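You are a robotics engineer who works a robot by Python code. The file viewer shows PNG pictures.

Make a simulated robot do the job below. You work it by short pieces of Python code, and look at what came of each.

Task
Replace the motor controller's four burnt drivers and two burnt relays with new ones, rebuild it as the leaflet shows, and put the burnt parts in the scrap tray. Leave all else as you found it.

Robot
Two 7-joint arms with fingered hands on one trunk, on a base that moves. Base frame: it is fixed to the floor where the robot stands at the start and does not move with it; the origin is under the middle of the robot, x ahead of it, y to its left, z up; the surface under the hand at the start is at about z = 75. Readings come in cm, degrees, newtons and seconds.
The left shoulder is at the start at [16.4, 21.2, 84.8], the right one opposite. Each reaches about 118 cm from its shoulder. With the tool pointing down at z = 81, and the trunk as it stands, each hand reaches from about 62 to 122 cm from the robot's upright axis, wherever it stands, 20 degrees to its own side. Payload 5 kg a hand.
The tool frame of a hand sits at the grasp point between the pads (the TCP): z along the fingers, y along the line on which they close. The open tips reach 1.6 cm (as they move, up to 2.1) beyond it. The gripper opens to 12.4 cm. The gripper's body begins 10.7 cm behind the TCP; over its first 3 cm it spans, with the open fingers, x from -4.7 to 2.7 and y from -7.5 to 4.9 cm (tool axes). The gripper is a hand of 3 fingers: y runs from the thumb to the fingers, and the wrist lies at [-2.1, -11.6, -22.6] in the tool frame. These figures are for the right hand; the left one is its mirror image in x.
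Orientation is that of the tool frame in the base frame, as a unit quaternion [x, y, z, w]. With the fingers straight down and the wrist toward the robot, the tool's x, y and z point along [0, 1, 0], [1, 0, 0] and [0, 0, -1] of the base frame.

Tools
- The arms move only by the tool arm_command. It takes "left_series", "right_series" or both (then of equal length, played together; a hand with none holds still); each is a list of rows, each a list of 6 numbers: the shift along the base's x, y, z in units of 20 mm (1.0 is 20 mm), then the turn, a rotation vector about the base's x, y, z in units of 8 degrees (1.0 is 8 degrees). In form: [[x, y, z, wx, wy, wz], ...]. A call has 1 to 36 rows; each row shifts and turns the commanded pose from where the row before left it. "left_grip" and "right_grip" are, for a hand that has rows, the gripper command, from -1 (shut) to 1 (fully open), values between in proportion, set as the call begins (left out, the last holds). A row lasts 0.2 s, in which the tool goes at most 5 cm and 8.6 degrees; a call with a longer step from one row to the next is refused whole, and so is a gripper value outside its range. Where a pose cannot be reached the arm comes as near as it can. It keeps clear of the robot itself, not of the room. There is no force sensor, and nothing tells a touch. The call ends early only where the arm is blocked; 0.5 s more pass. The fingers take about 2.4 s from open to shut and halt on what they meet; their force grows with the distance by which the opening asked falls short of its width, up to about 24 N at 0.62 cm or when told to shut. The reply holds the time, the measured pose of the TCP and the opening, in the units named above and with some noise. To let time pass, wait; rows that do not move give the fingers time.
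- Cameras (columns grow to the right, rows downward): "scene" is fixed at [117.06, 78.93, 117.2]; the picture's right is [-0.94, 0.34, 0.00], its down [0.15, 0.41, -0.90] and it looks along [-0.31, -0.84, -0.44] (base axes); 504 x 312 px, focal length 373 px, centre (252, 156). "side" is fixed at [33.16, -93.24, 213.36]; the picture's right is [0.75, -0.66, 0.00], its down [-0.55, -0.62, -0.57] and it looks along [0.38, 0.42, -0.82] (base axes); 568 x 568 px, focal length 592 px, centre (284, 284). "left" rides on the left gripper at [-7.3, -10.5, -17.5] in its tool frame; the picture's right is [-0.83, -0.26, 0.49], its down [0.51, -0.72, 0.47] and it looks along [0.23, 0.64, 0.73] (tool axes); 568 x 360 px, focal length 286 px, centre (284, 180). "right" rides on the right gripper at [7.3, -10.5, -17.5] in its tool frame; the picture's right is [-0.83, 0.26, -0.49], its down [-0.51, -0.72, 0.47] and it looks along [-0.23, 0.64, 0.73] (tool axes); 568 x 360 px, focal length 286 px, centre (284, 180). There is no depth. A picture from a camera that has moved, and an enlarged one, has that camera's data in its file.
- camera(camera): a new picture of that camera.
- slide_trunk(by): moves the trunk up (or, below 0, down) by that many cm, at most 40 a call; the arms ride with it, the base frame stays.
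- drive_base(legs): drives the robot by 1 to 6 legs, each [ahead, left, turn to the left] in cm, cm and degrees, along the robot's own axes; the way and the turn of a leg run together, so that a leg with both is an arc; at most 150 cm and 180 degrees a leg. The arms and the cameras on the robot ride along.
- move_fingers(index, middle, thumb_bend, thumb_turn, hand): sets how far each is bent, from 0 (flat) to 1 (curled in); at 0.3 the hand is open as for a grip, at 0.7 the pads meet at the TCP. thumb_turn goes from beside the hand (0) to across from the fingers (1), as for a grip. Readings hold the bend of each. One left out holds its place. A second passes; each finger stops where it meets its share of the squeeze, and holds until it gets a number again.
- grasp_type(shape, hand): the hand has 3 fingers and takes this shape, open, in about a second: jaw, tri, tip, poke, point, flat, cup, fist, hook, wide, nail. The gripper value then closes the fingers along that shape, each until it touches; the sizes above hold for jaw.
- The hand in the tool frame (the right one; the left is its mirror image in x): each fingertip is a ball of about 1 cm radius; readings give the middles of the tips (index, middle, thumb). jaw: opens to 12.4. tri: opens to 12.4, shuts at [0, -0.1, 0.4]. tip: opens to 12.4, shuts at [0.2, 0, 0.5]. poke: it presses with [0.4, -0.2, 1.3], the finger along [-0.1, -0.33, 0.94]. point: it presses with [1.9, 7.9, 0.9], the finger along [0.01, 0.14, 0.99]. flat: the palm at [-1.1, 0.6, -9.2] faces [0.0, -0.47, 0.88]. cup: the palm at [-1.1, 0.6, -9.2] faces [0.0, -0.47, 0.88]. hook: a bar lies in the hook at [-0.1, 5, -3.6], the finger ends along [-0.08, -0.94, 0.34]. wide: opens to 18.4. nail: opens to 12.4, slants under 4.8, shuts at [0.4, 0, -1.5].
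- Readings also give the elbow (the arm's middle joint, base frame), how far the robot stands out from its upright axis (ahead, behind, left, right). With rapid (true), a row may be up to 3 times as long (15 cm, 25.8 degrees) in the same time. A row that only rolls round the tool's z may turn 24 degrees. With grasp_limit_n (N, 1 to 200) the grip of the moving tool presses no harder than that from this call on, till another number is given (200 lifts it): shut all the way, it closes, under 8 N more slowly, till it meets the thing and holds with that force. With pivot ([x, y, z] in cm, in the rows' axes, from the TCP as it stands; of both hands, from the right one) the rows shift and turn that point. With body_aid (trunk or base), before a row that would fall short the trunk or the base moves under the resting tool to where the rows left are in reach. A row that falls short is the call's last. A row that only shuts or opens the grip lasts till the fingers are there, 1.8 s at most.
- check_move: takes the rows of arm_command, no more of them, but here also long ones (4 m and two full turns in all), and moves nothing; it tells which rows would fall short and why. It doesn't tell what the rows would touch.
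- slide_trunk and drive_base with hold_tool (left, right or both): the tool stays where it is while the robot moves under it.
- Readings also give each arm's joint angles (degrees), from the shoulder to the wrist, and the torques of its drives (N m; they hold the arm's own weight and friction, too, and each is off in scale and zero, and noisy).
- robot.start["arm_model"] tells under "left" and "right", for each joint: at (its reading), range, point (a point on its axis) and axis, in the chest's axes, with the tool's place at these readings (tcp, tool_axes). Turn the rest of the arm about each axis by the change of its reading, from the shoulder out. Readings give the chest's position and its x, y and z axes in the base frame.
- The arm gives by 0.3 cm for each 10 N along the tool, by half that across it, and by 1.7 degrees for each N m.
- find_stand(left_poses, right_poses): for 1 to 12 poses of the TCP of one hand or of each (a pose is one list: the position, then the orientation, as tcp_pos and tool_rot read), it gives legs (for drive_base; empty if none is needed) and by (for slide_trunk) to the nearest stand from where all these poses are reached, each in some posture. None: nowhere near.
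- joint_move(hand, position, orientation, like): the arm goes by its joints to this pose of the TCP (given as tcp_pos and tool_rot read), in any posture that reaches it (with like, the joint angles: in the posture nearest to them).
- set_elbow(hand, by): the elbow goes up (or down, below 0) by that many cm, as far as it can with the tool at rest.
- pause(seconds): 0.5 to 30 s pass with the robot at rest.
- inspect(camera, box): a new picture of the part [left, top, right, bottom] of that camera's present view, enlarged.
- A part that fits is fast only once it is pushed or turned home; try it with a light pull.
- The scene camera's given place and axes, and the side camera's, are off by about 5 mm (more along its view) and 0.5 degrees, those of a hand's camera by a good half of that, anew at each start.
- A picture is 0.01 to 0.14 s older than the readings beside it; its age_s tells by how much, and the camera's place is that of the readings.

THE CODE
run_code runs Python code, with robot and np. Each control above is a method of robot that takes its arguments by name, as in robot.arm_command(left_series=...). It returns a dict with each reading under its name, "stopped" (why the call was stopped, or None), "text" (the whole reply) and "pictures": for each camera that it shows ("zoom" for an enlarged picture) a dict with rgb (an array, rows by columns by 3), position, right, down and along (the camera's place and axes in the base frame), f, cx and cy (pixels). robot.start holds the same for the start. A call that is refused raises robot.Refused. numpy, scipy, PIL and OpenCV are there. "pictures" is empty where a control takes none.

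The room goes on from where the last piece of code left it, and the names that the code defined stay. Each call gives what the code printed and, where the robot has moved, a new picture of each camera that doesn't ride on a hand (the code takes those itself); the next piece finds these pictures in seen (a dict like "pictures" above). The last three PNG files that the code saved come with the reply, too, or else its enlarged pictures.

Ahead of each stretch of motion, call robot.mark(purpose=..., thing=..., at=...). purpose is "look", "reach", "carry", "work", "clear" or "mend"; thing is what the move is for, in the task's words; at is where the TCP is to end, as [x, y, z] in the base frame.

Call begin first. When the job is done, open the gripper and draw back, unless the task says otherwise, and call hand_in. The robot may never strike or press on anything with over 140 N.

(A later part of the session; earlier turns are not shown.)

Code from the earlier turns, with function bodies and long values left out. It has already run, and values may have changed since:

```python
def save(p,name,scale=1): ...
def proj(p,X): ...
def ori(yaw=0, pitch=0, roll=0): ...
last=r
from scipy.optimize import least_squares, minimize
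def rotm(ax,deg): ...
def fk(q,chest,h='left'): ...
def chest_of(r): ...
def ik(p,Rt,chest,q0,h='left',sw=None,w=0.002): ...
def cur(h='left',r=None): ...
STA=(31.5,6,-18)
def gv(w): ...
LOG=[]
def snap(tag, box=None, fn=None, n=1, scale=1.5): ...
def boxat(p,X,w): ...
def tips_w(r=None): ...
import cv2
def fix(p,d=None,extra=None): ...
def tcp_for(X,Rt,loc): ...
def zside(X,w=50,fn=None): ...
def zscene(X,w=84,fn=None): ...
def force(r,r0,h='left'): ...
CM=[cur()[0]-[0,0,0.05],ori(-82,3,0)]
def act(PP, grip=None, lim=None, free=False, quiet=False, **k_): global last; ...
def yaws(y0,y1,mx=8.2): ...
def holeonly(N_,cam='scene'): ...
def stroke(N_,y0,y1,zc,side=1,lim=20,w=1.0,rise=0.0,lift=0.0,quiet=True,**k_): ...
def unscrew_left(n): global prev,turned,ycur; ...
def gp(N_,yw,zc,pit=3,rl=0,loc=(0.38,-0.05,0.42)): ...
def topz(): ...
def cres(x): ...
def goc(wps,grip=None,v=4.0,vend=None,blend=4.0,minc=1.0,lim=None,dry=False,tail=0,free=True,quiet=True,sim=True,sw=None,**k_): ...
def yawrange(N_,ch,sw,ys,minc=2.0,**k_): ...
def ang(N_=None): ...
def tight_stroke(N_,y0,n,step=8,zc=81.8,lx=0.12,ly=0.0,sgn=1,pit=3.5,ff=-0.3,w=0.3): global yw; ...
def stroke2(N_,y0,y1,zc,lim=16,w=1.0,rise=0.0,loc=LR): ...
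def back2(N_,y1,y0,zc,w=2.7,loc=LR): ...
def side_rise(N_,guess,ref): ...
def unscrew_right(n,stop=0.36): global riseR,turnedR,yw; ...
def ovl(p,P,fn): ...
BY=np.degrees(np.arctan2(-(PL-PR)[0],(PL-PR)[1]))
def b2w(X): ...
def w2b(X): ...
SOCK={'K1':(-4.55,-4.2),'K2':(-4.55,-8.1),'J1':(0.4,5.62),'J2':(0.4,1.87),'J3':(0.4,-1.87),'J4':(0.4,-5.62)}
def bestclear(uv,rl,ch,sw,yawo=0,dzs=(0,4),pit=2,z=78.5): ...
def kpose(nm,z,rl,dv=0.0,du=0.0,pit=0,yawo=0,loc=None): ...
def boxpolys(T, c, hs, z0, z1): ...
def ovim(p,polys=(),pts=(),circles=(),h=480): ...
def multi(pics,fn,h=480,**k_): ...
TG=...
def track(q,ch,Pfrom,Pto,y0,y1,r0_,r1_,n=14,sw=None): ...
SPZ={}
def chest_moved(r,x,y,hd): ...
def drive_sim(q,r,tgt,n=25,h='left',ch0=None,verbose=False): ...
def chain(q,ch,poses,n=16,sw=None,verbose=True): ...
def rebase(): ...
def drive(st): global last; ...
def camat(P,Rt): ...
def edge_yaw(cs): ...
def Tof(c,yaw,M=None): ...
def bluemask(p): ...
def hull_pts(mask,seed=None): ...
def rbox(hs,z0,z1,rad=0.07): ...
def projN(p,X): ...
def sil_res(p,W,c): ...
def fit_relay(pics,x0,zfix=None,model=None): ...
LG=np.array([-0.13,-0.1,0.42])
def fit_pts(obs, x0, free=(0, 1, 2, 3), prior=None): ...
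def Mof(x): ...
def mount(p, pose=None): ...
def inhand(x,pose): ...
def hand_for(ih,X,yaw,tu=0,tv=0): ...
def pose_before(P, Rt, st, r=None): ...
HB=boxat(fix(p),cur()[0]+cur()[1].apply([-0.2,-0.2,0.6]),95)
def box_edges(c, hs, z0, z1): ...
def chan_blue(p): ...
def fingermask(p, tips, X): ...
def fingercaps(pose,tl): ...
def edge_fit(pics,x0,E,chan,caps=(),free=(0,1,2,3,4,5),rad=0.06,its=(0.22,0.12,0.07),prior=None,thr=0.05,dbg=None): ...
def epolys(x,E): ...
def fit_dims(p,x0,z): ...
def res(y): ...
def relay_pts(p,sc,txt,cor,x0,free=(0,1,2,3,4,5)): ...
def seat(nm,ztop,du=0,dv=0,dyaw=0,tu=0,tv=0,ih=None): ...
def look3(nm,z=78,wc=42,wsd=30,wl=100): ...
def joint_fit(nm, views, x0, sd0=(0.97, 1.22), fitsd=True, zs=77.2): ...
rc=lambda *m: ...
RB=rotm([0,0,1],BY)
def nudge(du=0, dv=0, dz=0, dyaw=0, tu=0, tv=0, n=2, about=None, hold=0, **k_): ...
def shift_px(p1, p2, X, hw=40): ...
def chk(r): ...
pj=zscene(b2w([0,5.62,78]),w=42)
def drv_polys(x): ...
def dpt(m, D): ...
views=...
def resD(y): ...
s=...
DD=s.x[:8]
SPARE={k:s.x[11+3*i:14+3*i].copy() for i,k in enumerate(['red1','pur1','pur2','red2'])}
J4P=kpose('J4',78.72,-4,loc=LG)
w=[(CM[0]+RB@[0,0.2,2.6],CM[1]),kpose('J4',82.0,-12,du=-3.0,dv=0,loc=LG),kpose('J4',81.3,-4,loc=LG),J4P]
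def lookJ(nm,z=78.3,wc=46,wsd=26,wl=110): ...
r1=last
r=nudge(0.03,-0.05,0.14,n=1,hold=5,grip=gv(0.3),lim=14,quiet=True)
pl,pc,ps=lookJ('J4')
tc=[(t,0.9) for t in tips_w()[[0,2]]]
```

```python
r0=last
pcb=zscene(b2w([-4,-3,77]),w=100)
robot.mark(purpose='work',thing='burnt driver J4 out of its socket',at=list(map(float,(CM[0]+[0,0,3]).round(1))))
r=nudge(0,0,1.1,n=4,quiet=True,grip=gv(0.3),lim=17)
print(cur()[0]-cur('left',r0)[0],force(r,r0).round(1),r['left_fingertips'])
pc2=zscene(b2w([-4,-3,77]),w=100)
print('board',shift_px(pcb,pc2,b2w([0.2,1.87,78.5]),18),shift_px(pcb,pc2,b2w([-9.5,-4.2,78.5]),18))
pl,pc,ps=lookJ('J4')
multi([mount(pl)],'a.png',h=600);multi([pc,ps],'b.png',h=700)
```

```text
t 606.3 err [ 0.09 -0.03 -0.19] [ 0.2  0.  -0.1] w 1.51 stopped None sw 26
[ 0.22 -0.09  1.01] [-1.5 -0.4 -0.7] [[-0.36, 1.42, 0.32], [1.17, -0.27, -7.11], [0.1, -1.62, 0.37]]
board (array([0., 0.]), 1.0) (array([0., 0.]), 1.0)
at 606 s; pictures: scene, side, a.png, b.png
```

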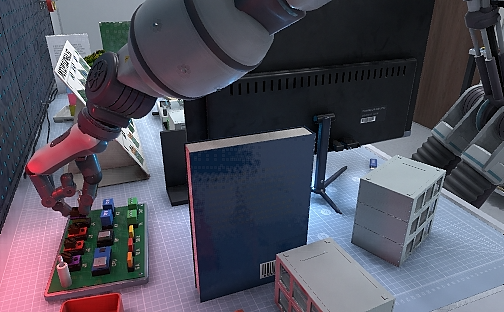

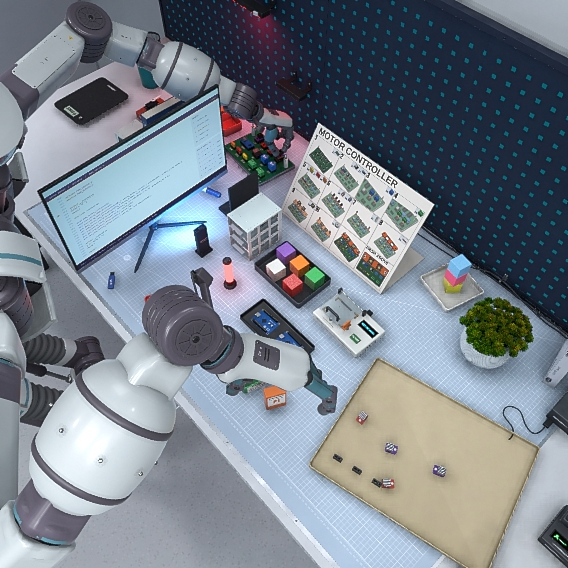

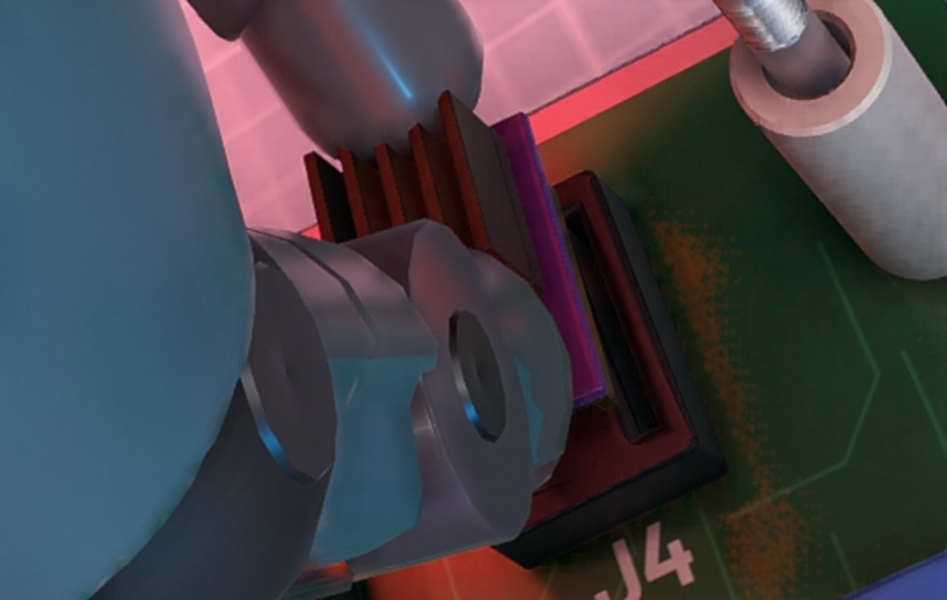

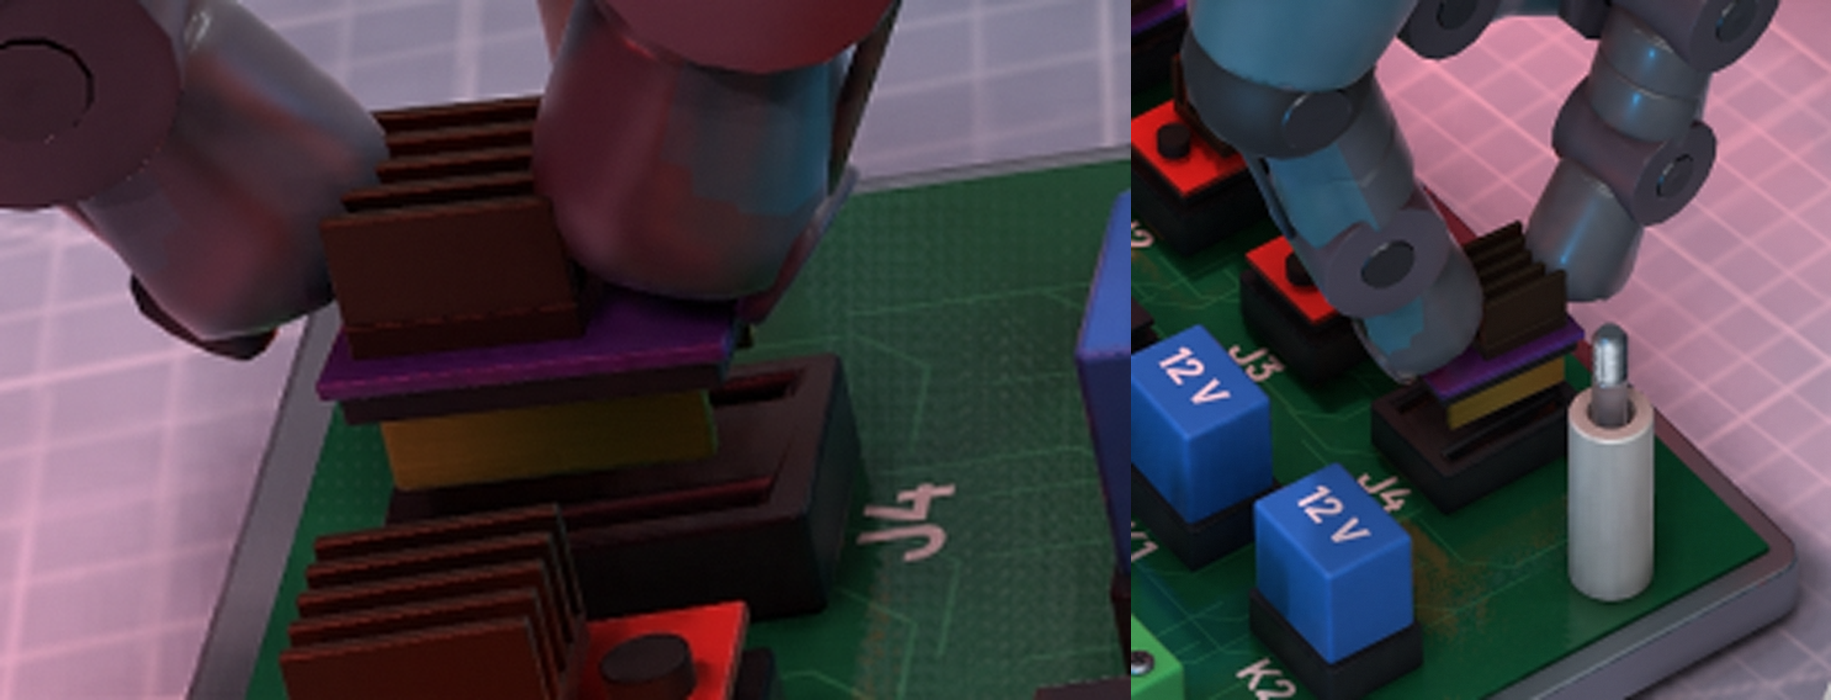

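```python
def scrap_at(a,b):return np.array([65.6,-10.9])+a*np.array([0.397,0.918])+b*np.array([0.918,-0.397])
def sink_xy(k):x=SPARE[k];return x[:2]+0.4*np.array([np.cos(np.radians(x[2])),np.sin(np.radians(x[2]))])+[0.2,-0.05]
T4=(np.array([122.5,17,114.]),ori(BY,0,-4))
qT,_=ik(*T4,chest_of(last),np.array([144.4,60.8,-117.8,93.6,83.2,-53.7,52.0]));print(qT.round(0))
sp=scrap_at(6.4,1.3);print(sp)
for ST in [(32,-64,-12),(30,-62,-14),(31,-67,-10)]:
    ch=chest_moved(last,*ST);q=qT.copy();tp=fk(q,ch)[2];print(ST,tp.round(1),drive_sim(q,last,ST)[:1])
    y0=BY+ST[2]+18.3;xy=sink_xy('pur2')
    chain(q,ch,[(tp,y0,-4),((90,-28,104),-12,-4),((*sp,89),-22,-4),((*sp,78),-22,-4),((*sp,87),-24,-4),((82,-42,90),-45,-4),((*xy,86),-66,-4),((*xy,78),-66,-4)],n=8)
```

```text
[ 147.   60. -119.   95.   79.  -59.   53.]
[69.334 -5.541]
(32, -64, -12) [120.9 -41.9 114. ] [(4.5, 'leaf1', 'part', np.float64(0.33))]
   [ 90 -28 104] -12 q [ 151.  109. -117.  134.   73.  -68.   31.] sw -12 (3.7, 'monitor', 'elbow') 0.0
   [69.3 -5.5 89. ] -22 q [ 143.  146. -111.  121.   92.  -67.  -33.] sw -16 (4.7, 'monitor', 'wrist') 0.0
   [69.3 -5.5 78. ] -22 q [ 146.  147. -124.  115.   87.  -59.  -40.] sw -12 (4.7, 'monitor', 'wrist') 0.0
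   [69.3 -5.5 87. ] -24 q [ 142.  145. -114.  120.   92.  -66.  -37.] sw -14 (4.4, 'monitor', 'wrist') 0.0
   [ 82 -42  90] -45 q [ 155.  102. -147.  140.   67.  -47.   13.] sw 1 (3.9, 'monitor', 'upper') 0.0
   [ 87.6 -86.3  86. ] -66 q [ 124.   26. -122.  116.   50.  -33.   60.] sw 23 (8.2, 'monitor', 'elbow') 0.0
   [ 87.6 -86.3  78. ] -66 q [ 115.   25. -122.  111.   42.  -32.   62.] sw 20 (7.6, 'desk', 'hand') 0.0
(30, -62, -14) [119.6 -43.  114. ] [(4.5, 'leaf1', 'part', np.float64(0.33))]
   [ 90 -28 104] -12 q [ 151.  108. -117.  134.   71.  -68.   33.] sw -12 (2.5, 'monitor', 'elbow') 0.0
   [69.3 -5.5 89. ] -22 q [ 142.  146. -111.  123.   90.  -66.  -30.] sw -15 (4.7, 'monitor', 'wrist') 0.0
   [69.3 -5.5 78. ] -22 q [ 144.  147. -124.  117.   86.  -57.  -37.] sw -11 (4.7, 'monitor', 'wrist') 0.0
   [69.3 -5.5 87. ] -24 q [ 141.  145. -114.  121.   91.  -63.  -34.] sw -13 (4.4, 'monitor', 'wrist') 0.0
   [ 82 -42  90] -45 q [ 154.  100. -147.  139.   65.  -46.   18.] sw 3 (2.2, 'monitor', 'elbow') 0.0
   [ 87.6 -86.3  86. ] -66 q [ 125.   26. -123.  113.   53.  -31.   59.] sw 25 (8.3, 'monitor', 'elbow') 0.0
   [ 87.6 -86.3  78. ] -66 q [ 116.   25. -123.  108.   44.  -30.   61.] sw 22 (7.6, 'desk', 'hand') 0.0
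(31, -67, -10) [119.1 -41.8 114. ] [(4.5, 'leaf1', 'part', np.float64(0.33))]
   [ 90 -28 104] -12 q [ 151.  106. -117.  130.   75.  -66.   27.] sw -11 (6.9, 'monitor', 'elbow') 0.0
   [69.3 -5.5 89. ] -22 q [ 144.  141. -112.  117.   93.  -68.  -35.] sw -16 (4.7, 'monitor', 'wrist') 0.0
   [69.3 -5.5 78. ] -22 q [ 148.  143. -125.  111.   88.  -60.  -42.] sw -13 (4.7, 'monitor', 'wrist') 0.0
   [69.3 -5.5 87. ] -24 q [ 145.  141. -115.  115.   93.  -67.  -38.] sw -16 (4.4, 'monitor', 'wrist') 0.0
   [ 82 -42  90] -45 q [ 156.  102. -147.  137.   72.  -47.    7.] sw 1 (7.3, 'monitor', 'upper') 0.0
   [ 87.6 -86.3  86. ] -66 q [ 124.   28. -122.  116.   53.  -31.   55.] sw 23 (9.5, 'monitor', 'elbow') 0.0
   [ 87.6 -86.3  78. ] -66 q [ 115.   27. -122.  111.   44.  -30.   57.] sw 20 (7.6, 'desk', 'hand') 0.0
at 606 s; pictures: none, as the robot has not moved
```

```python
STB=(31.5,-69,-10)
SP3=np.array([*sp,78.05])
robot.mark(purpose='carry',thing='burnt driver J4 to the scrap tray',at=list(map(float,SP3.round(1))))
w=[(CM[0]+[-0.2,0.1,4.5],CM[1]),(np.array([124.3,16.5,100.]),CM[1]),T4]
r=chk(goc(w,blend=5,quiet=False,grip=gv(0.3),lim=10))
pcE=zscene(b2w([0,-5.62,77.5]),w=46);psE=zside(b2w([0,-5.62,77.5]),w=26);ph=snap('J4held',HB)
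assert drive_sim(np.array(r['left_joint angles']),r,STB)[0][0]>3
r=chk(drive(STB))
Rs_=ori(-20,0,-4)
w=[(np.array([90,-28,104.]),ori(-12,0,-4)),(SP3+[1,-1.2,11],Rs_),(SP3,Rs_)]
rows=goc(w,blend=9,dry=True,vend=0.4);print(robot.check_move(left_series=rows)['text'])
multi([pcE,psE],'b.png',h=700);ph2=snap('J4held2',HB);multi([ph,ph2],'a.png',h=500)
```

```text
plan 12 rows; min clearance ((2.0, 'lamp1', 'hand'), 2, 0.0) ik err 0.0 q end [ 145.   60. -116.   95.   78.  -60.   53.]
t 609.2 stopped None | tcp [122.38  16.97 113.96] yaw -5.8 z [-0.009 -0.065 -0.998] | w 1.48 q [143.8, 60.3, -115.3, 95.4, 77.4, -60.7, 53.0] sw 10 [(9.2, 'monitor', 'upper'), (12.1, 'wall', 'hand')]
   tips [[-0.3, 1.52, 0.51], [1.17, -0.27, -7.11], [0.08, -1.62, 0.25]] tq [32.18, -13.86, 17.09, -2.9, -0.52, 0.82, 0.17] base [31.71, 4.83, -18.3] chest [36.52, 3.61, 126.55]
   t 609.2 err [-0.12 -0.03 -0.04] [ 0.3  0.1 -0.1] w 1.48 stopped None sw 10
sim [(4.5, 'leaf1', 'part', np.float64(0.33))]
t 616.4 stopped None | tcp [119.21 -44.64 114.01] yaw 2.0 z [-0.    -0.069 -0.998] | w 1.52 q [143.8, 60.4, -115.3, 95.4, 77.4, -60.7, 53.0] sw 10 [(13.5, 'leaf1', 'hand'), (15.5, 'wall', 'hand')]
   tips [[-0.3, 1.52, 0.51], [1.17, -0.27, -7.11], [-0.16, -1.62, 0.35]] tq [32.43, -13.64, 18.04, -2.05, -0.62, 0.79, 0.2] base [30.71, -68.91, -10.5] chest [36.01, -69.77, 126.54]
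plan 23 rows; min clearance ((5.1, 'monitor', 'wrist'), 23, 0.0) ik err 0.0 q end [ 146.  142. -124.  108.   91.  -58.  -43.]
every row is in reach
left fingertips at the last pose, as now bent (base frame): [[70.6, -6.4, 77.5], [69.6, -3.9, 85.0], [67.8, -5.1, 77.7]]
at 616 s; pictures: scene, side, b.png, a.png
```

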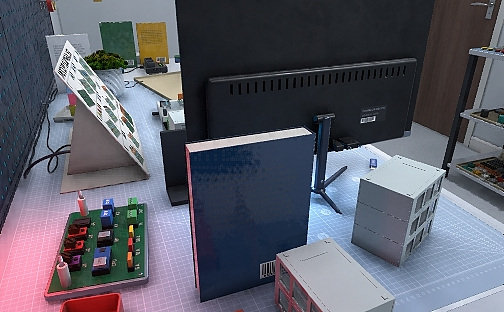

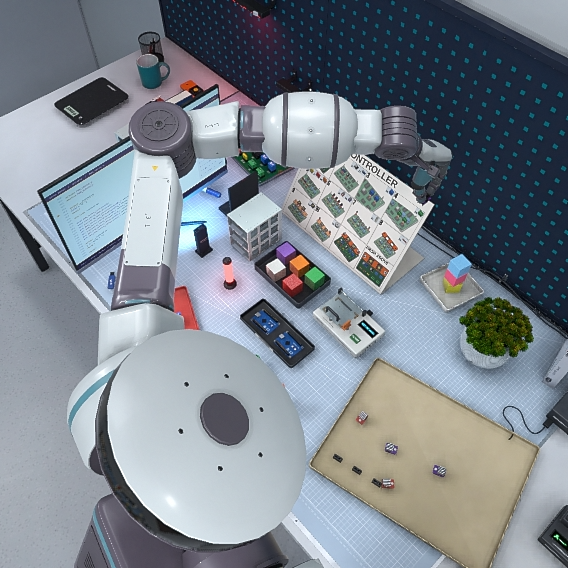

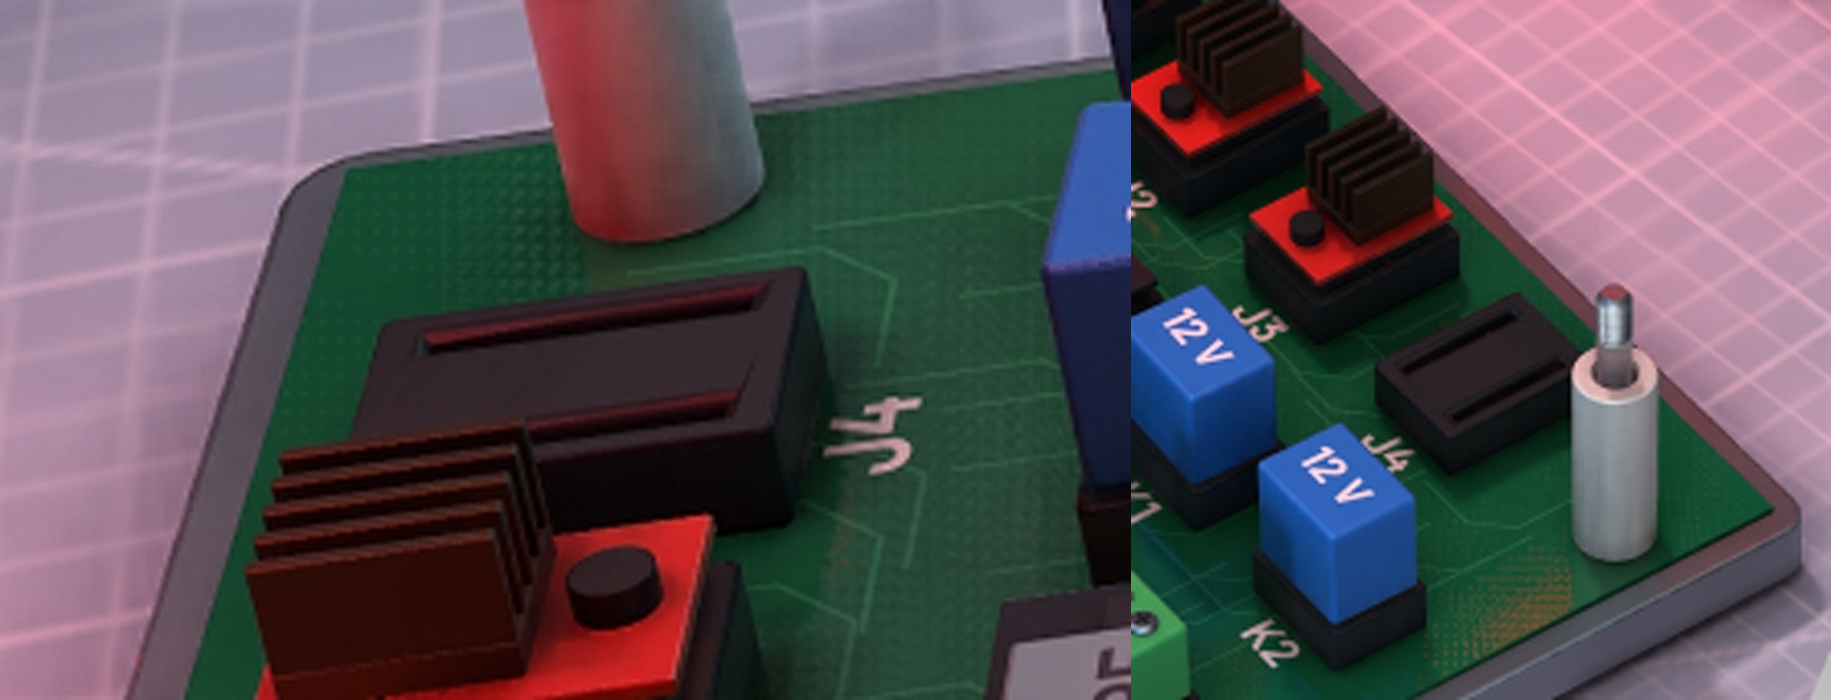

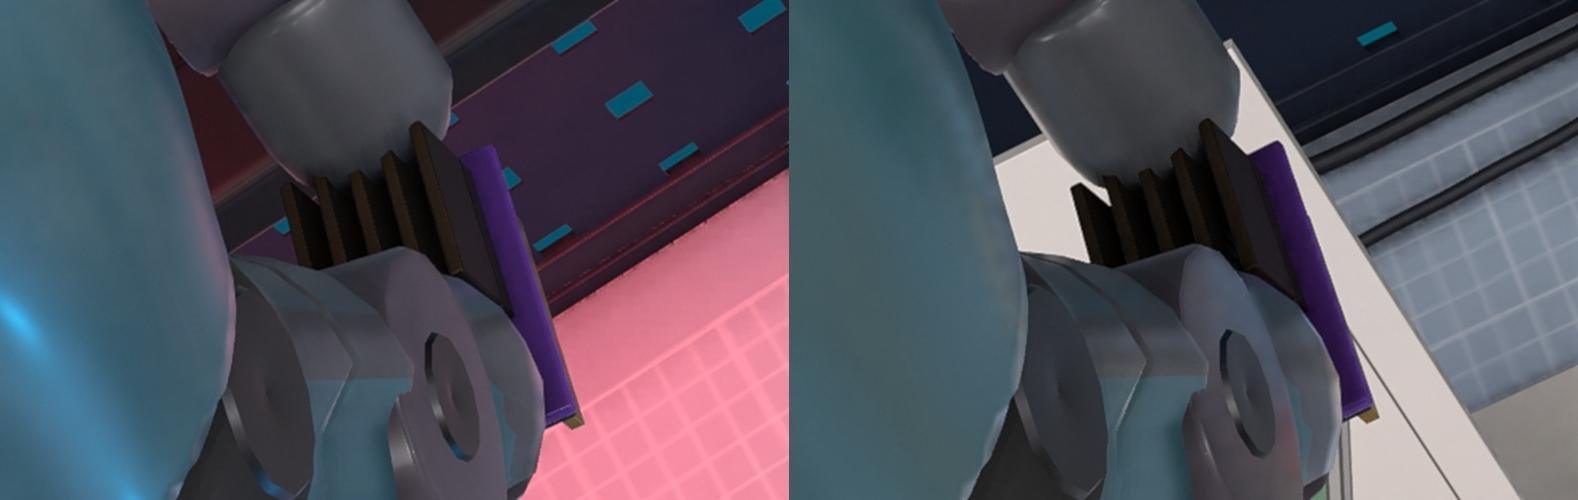

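```python
SP3=np.array([*sp,77.95])
w=[(np.array([90,-28,104.]),ori(-12,0,-4)),(SP3+[1,-1.2,11],Rs_),(SP3,Rs_)]
r=chk(goc(w,blend=9,vend=0.4,quiet=False))
robot.mark(purpose='clear',thing='burnt driver J4 in the scrap tray',at=list(map(float,SP3.round(1))))
r=act([tuple(CM)],grip=gv(2.5),quiet=True)
p=snap('drop3');p=snap('drop3z',boxat(fix(p),cur()[0]+[0,-3,0],240));save(p,'a.png',1.5)
print('moved?',shift_px(SPZ['pur2'],zside(TG['pur2'][0],w=40),np.array([87.3,-85.8,77]),70))
```

```text
plan 23 rows; min clearance ((5.1, 'monitor', 'wrist'), 23, 0.0) ik err 0.0 q end [ 146.  142. -124.  108.   91.  -58.  -43.]
t 621.5 stopped None | tcp [69.27 -5.56 78.02] yaw -19.6 z [-0.023 -0.068 -0.997] | w 1.53 q [134.3, 135.7, -125.0, 108.2, 98.8, -46.2, -43.4] sw 3 [(5.1, 'monitor', 'wrist'), (5.6, 'stick', 'hand')]
   tips [[-0.29, 1.5, 0.38], [1.17, -0.27, -7.11], [0.0, -1.6, 0.31]] tq [-10.46, -10.57, 16.05, 6.14, 0.75, 0.53, 0.07] base [30.71, -68.91, -10.5] chest [36.01, -69.74, 126.54]
   t 621.5 err [-0.06 -0.02  0.07] [-0.1 -0.   0.4] w 1.53 stopped None sw 3
   t 623.0 err [-0.04 -0.02  0.02] [-0.1 -0.   0.3] w 2.75 stopped None sw 3
moved? (array([0., 0.]), 0.99)
at 623 s; pictures: scene, side, a.png
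```

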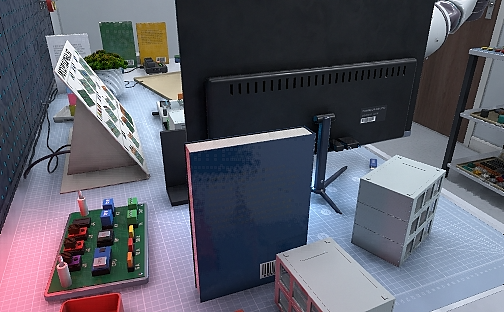

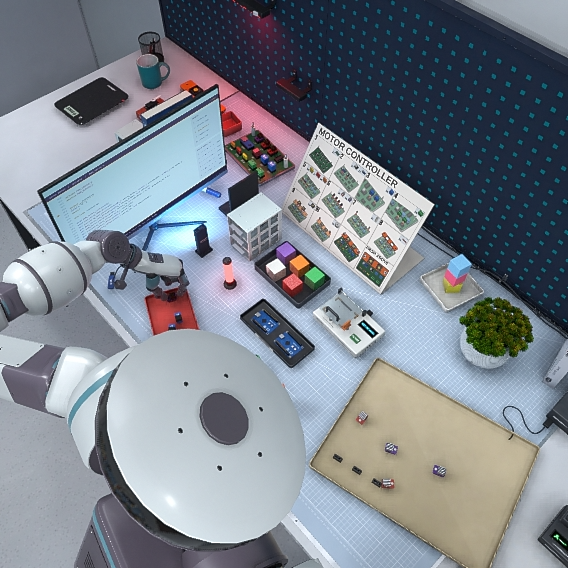

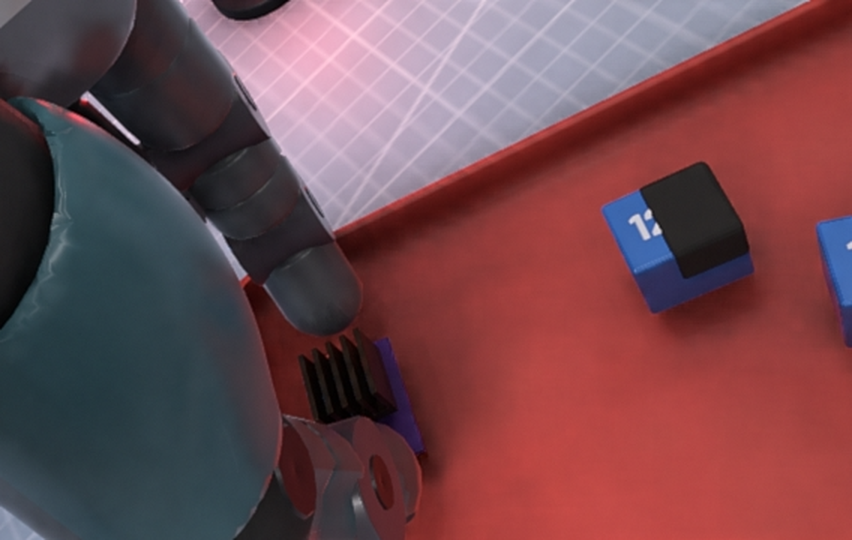

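```python
def hover_of(P,Rt,h=3.5):
    d=Rt.apply([-1.0,-1.8,0]);d[2]=0;return P+d+[0,0,h]
RD=ori(SPARE['pur2'][2],0,-4);GD=np.array([*sink_xy('pur2'),77.62]);PD=tcp_for(GD,RD,LG);HV=hover_of(PD,RD)
w=[(CM[0]+[0.3,-0.5,7],ori(-22,0,-4)),(np.array([81,-42,91.]),ori(-45,0,-4)),(HV+[-1,5,4.5],ori(-64,0,-4)),(HV,RD)]
rows=goc(w,dry=True,blend=8);t=robot.check_move(left_series=rows)['text'];print(t[:200]);assert t.startswith('every')
robot.mark(purpose='reach',thing='new purple driver for J4',at=list(map(float,PD.round(1))))
r=chk(goc(w,blend=8,quiet=False))
def drv_polys(x):
    # x: PCB top centre, yaw, tilts
    M=Mof(x);T=lambda X:x[:3]+M@np.array(X,float)
    return boxpolys(T,(0,0),DD[:2],-0.13,0)[1:2]+boxpolys(T,((DD[2]+DD[3])/2,0),((DD[3]-DD[2])/2,DD[4]),0,DD[5])
def drv_x(k,z=76.52):x=SPARE[k];return np.array([x[0]+0.2,x[1]-0.05,z,x[2],0,0])
p=snap('P2_1',fn='l.png',scale=2);pz=snap('P2_1z',boxat(fix(p),GD-[0,0,0.6],95))
multi([mount(pz)],'a.png',h=720,polys=drv_polys(drv_x('pur2')))
```

```text
plan 26 rows; min clearance ((5.2, 'monitor', 'wrist'), 1, 0.0) ik err 0.0 q end [ 113.   34. -116.  118.   47.  -35.   50.]
every row is in reach
left fingertips at the last pose, as now bent (base frame): [[86.8, -87.2, 81.0], [87.4, -83.8, 87.5], [85.2, -83.0, 81.1]]
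plan 26 rows; min clearance ((5.2, 'monitor', 'wrist'), 1, 0.0) ik err 0.0 q end [ 113.   34. -116.  118.   47.  -35.   50.]
t 628.6 stopped None | tcp [ 86.25 -85.17  81.39] yaw -66.1 z [-0.063 -0.021 -0.998] | w 2.54 q [110.8, 35.1, -113.5, 117.5, 48.1, -37.6, 47.9] sw 12 [(11.0, 'desk', 'hand'), (19.2, 'plant', 'hand')]
   tips [[-0.18, 2.18, 0.49], [1.23, -0.34, -5.69], [0.11, -2.42, 0.44]] tq [34.26, 1.35, 16.02, 4.65, -0.32, 0.88, 0.29] base [30.71, -68.91, -10.5] chest [35.96, -69.8, 126.47]
   t 628.6 err [ 0.09 -0.14 -0.14] [ 0.4 -0.1  0. ] w 2.54 stopped None sw 12
at 629 s; pictures: scene, side, l.png, a.png
```

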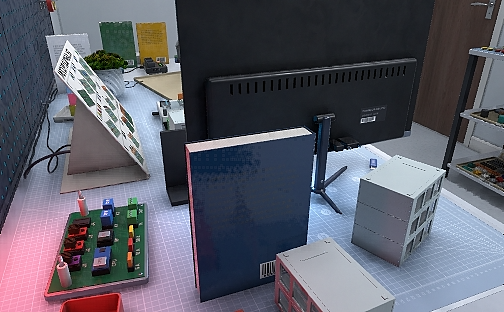

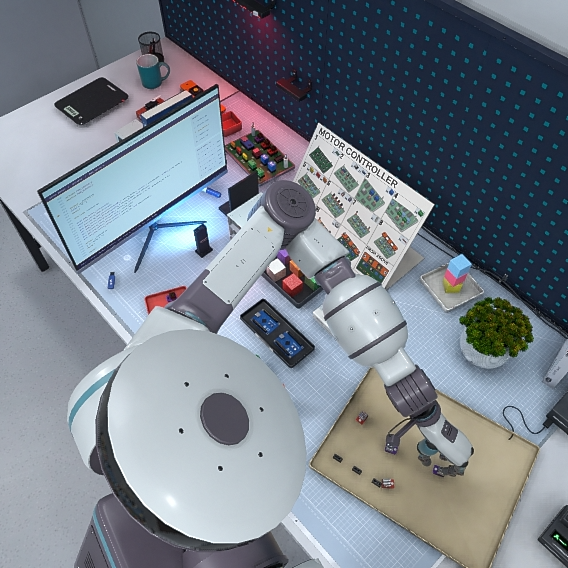

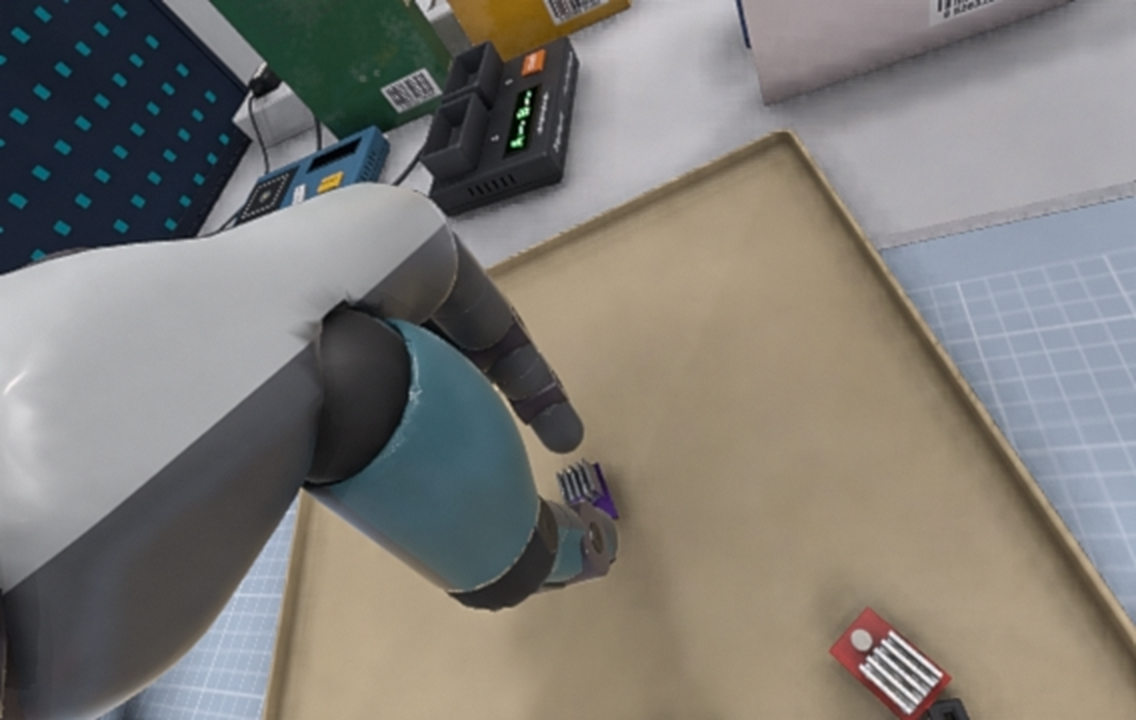

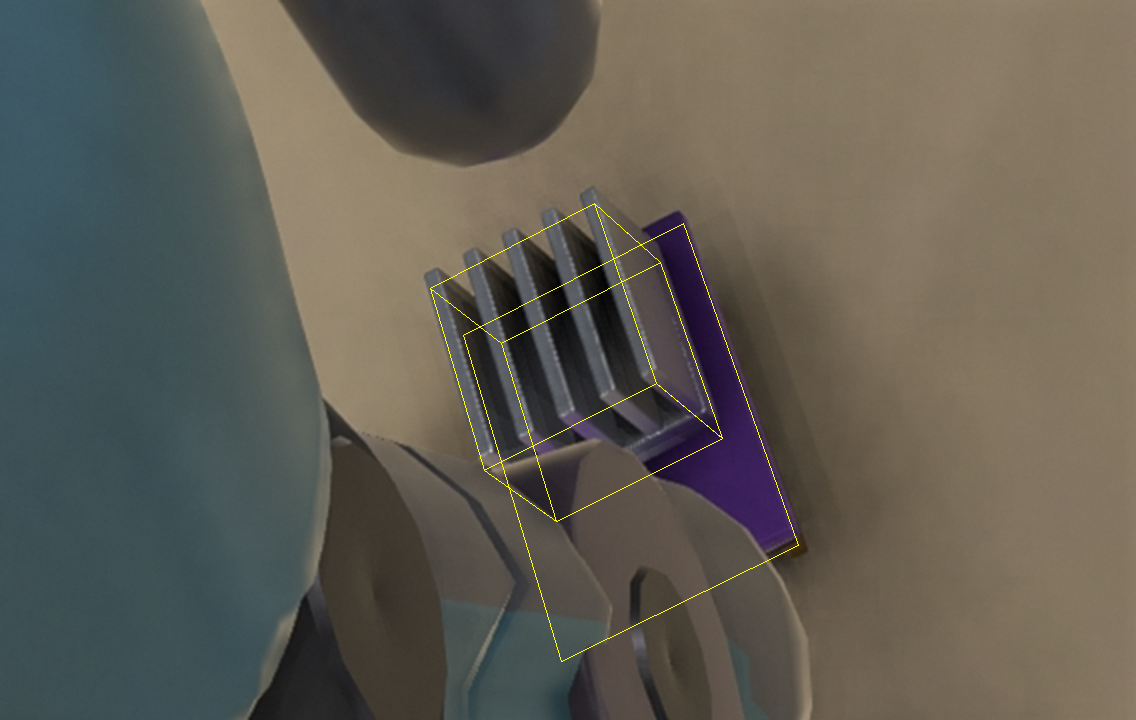

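```python
ud=RD.apply([0,1,0]);GD=GD+0.08*ud;PD=tcp_for(GD,RD,LG)
r=chk(goc([(PD+[0,0,1.9],RD),(PD,RD)],v=2.0,vend=0.4,blend=1.2))
pz=snap('P2_2z',HB);ps=zside(GD,w=28)
J4open=[x for x in LOG if x['tag']=='J4_z'][0]
def to_box(p,q):
    # resample the zoom p into the frame of the zoom q (same camera on the hand)
    s=p['f']/q['f'];A=np.array([[s,0,p['cx']-s*q['cx']],[0,s,p['cy']-s*q['cy']]]);o=dict(q);o['rgb']=cv2.warpAffine(np.asarray(p['rgb']),A,q['rgb'].shape[1::-1],flags=cv2.INTER_CUBIC|cv2.WARP_INVERSE_MAP);return o
multi([pz,to_box(J4open,pz)],'a.png',h=560)
multi([ps],'b.png',h=700,polys=drv_polys(drv_x('pur2')-[0.2,-0.05,0,0,0,0]),circles=[(t-[0.2,-0.05,0],0.9) for t in tips_w()[[0,2]]]);print(tips_w().round(2))
```

```text
plan 4 rows; min clearance ((7.7, 'desk', 'hand'), 4, 0.0) ik err 0.0 q end [ 108.   33. -114.  112.   47.  -35.   47.]
   t 629.9 err [-0.09 -0.04 -0.07] [-0.1  0.2  0.1] w 2.54 stopped None sw 12
[[ 88.43 -88.47  77.49]
 [ 89.11 -85.41  83.54]
 [ 86.83 -84.15  77.51]]
at 630 s; pictures: scene, side, a.png, b.png
```

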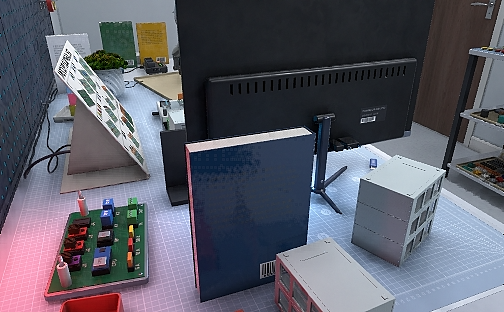

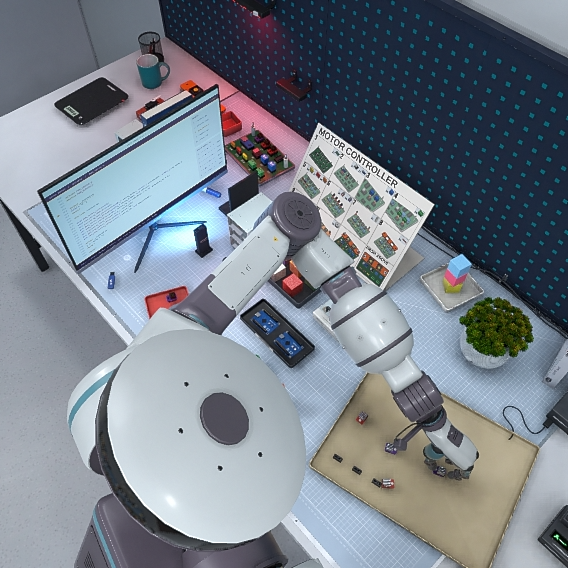

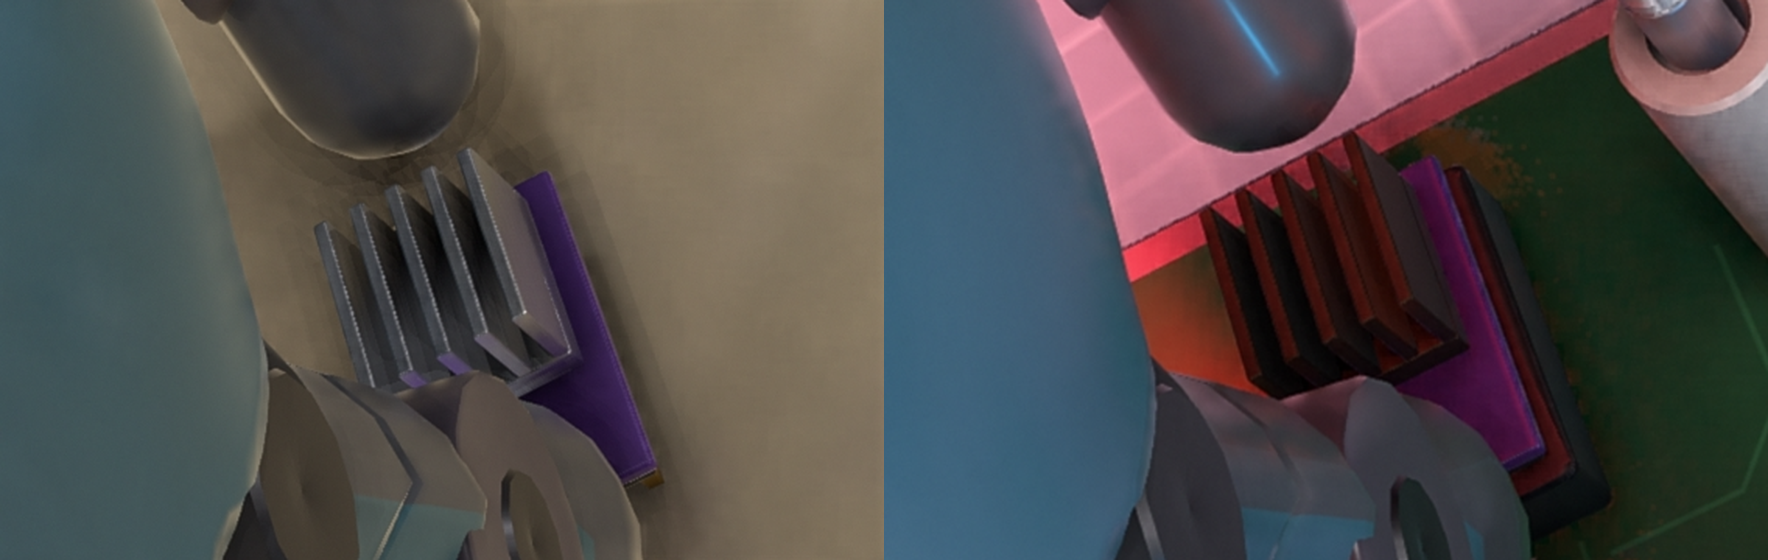

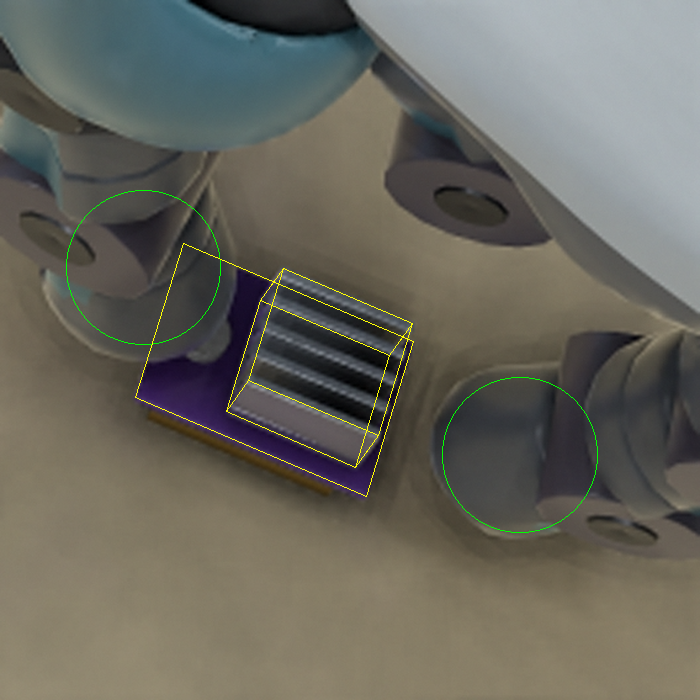

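```python
Pn=(CM[0]-0.1*ud+[0,0,0.12],CM[1])
r=act([Pn]*6,grip=gv(0.3),lim=8);
pz=snap('P2_3z',HB);ps=zside(GD,w=28)
multi([pz,ph],'a.png',h=560);multi([ps],'b.png',h=600)
```

```text
t 631.5 stopped None | tcp [ 87.65 -86.24  78.08] yaw -66.1 z [-0.065 -0.032 -0.997] | w 1.32 q [107.8, 33.2, -113.5, 112.5, 47.4, -35.0, 46.3] sw 12 [(7.7, 'desk', 'hand'), (17.6, 'plant', 'hand')]
   tips [[-0.27, 1.67, 0.54], [1.34, -0.42, -6.49], [-0.07, -1.48, 0.33]] tq [35.53, -0.77, 16.05, 5.51, -0.29, 0.88, 0.13] base [30.71, -68.91, -10.5] chest [35.95, -69.78, 126.47]
   t 631.5 err [-0.11  0.03 -0.05] [-0.2 -0.   0. ] w 1.32 stopped None sw 12
at 631 s; pictures: scene, side, a.png, b.png
```

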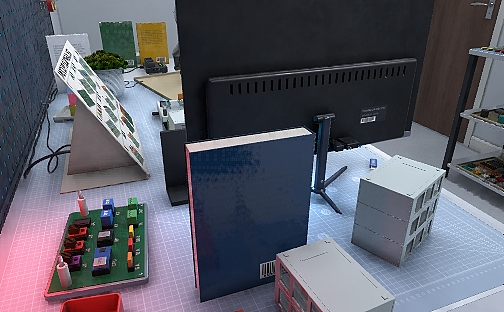

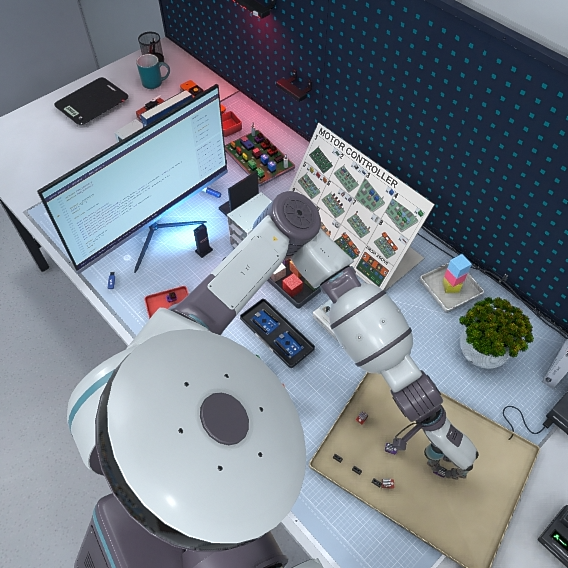

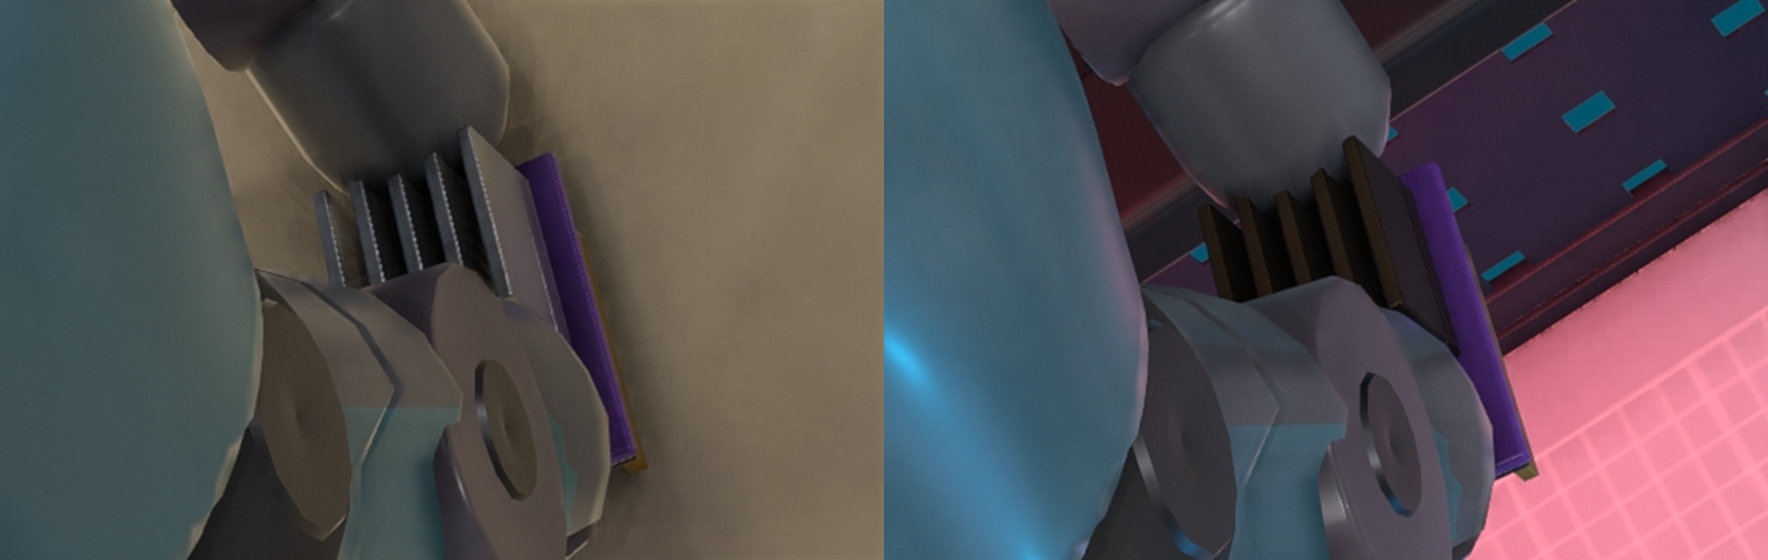

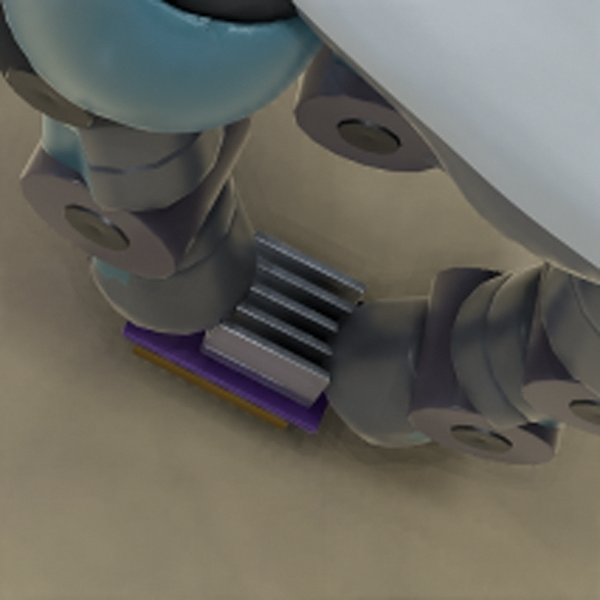

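```python
robot.mark(purpose='carry',thing='new purple driver to socket J4',at=[127.4,15.7,79.2])
TP=pose_before([123,16.5,114],ori(BY,0,-4),STA);print(TP[0])
w=[(CM[0]+[0,0,7],CM[1]),(np.array([102,-70,103.]),ori(-35,0,-4)),TP]
rows=goc(w,dry=True,blend=9);t=robot.check_move(left_series=rows)['text'];print(t[:200]);assert t.startswith('every')
r=chk(goc(w,blend=9,quiet=False,lim=9,grip=gv(0.3)))
pz0=snap('P2_4z',HB)
assert drive_sim(np.array(r['left_joint angles']),r,STA)[0][0]>3
r=chk(drive((31.6,6.3,-18)))
pz=snap('P2_5z',HB);multi([pz],'a.png',h=720)
```

```text
[120.057 -46.557 114.   ]
plan 20 rows; min clearance ((9.2, 'desk', 'hand'), 1, 0.0) ik err 0.0 q end [ 138.   59. -107.   94.   75.  -63.   53.]
every row is in reach
left fingertips at the last pose, as now bent (base frame): [[121.8, -46.8, 113.5], [119.5, -44.8, 120.4], [118.6, -46.6, 113.7]]
plan 20 rows; min clearance ((9.2, 'desk', 'hand'), 1, 0.0) ik err 0.0 q end [ 138.   59. -107.   94.   75.  -63.   53.]
t 636.0 stopped None | tcp [120.33 -46.38 114.08] yaw 1.9 z [ 0.004 -0.065 -0.998] | w 1.24 q [139.3, 59.0, -109.5, 94.2, 75.7, -62.7, 53.1] sw 8 [(14.3, 'leaf1', 'hand'), (14.6, 'wall', 'hand')]
   tips [[-0.26, 1.54, 0.5], [1.25, -0.24, -7.22], [-0.07, -1.48, 0.33]] tq [33.67, -11.43, 17.34, -1.98, -0.76, 0.57, 0.26] base [30.71, -68.91, -10.5] chest [35.96, -69.78, 126.5]
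   t 636.0 err [0.27 0.18 0.08] [ 0.3 -0.1  0.1] w 1.24 stopped None sw 8
sim [(4.5, 'leaf1', 'part', np.float64(0.12))]
t 642.6 stopped None | tcp [122.73  17.8  114.04] yaw -5.2 z [-0.003 -0.065 -0.998] | w 1.19 q [139.3, 59.0, -109.5, 94.3, 75.5, -62.7, 53.2] sw 8 [(10.3, 'monitor', 'thumb'), (12.1, 'wall', 'hand')]
   tips [[-0.26, 1.54, 0.5], [1.25, -0.24, -7.22], [-0.16, -1.51, 0.38]] tq [33.83, -10.47, 18.08, -2.02, -0.63, 0.94, 0.09] base [31.41, 6.31, -17.3] chest [36.22, 5.15, 126.58]
at 643 s; pictures: scene, side, a.png
```

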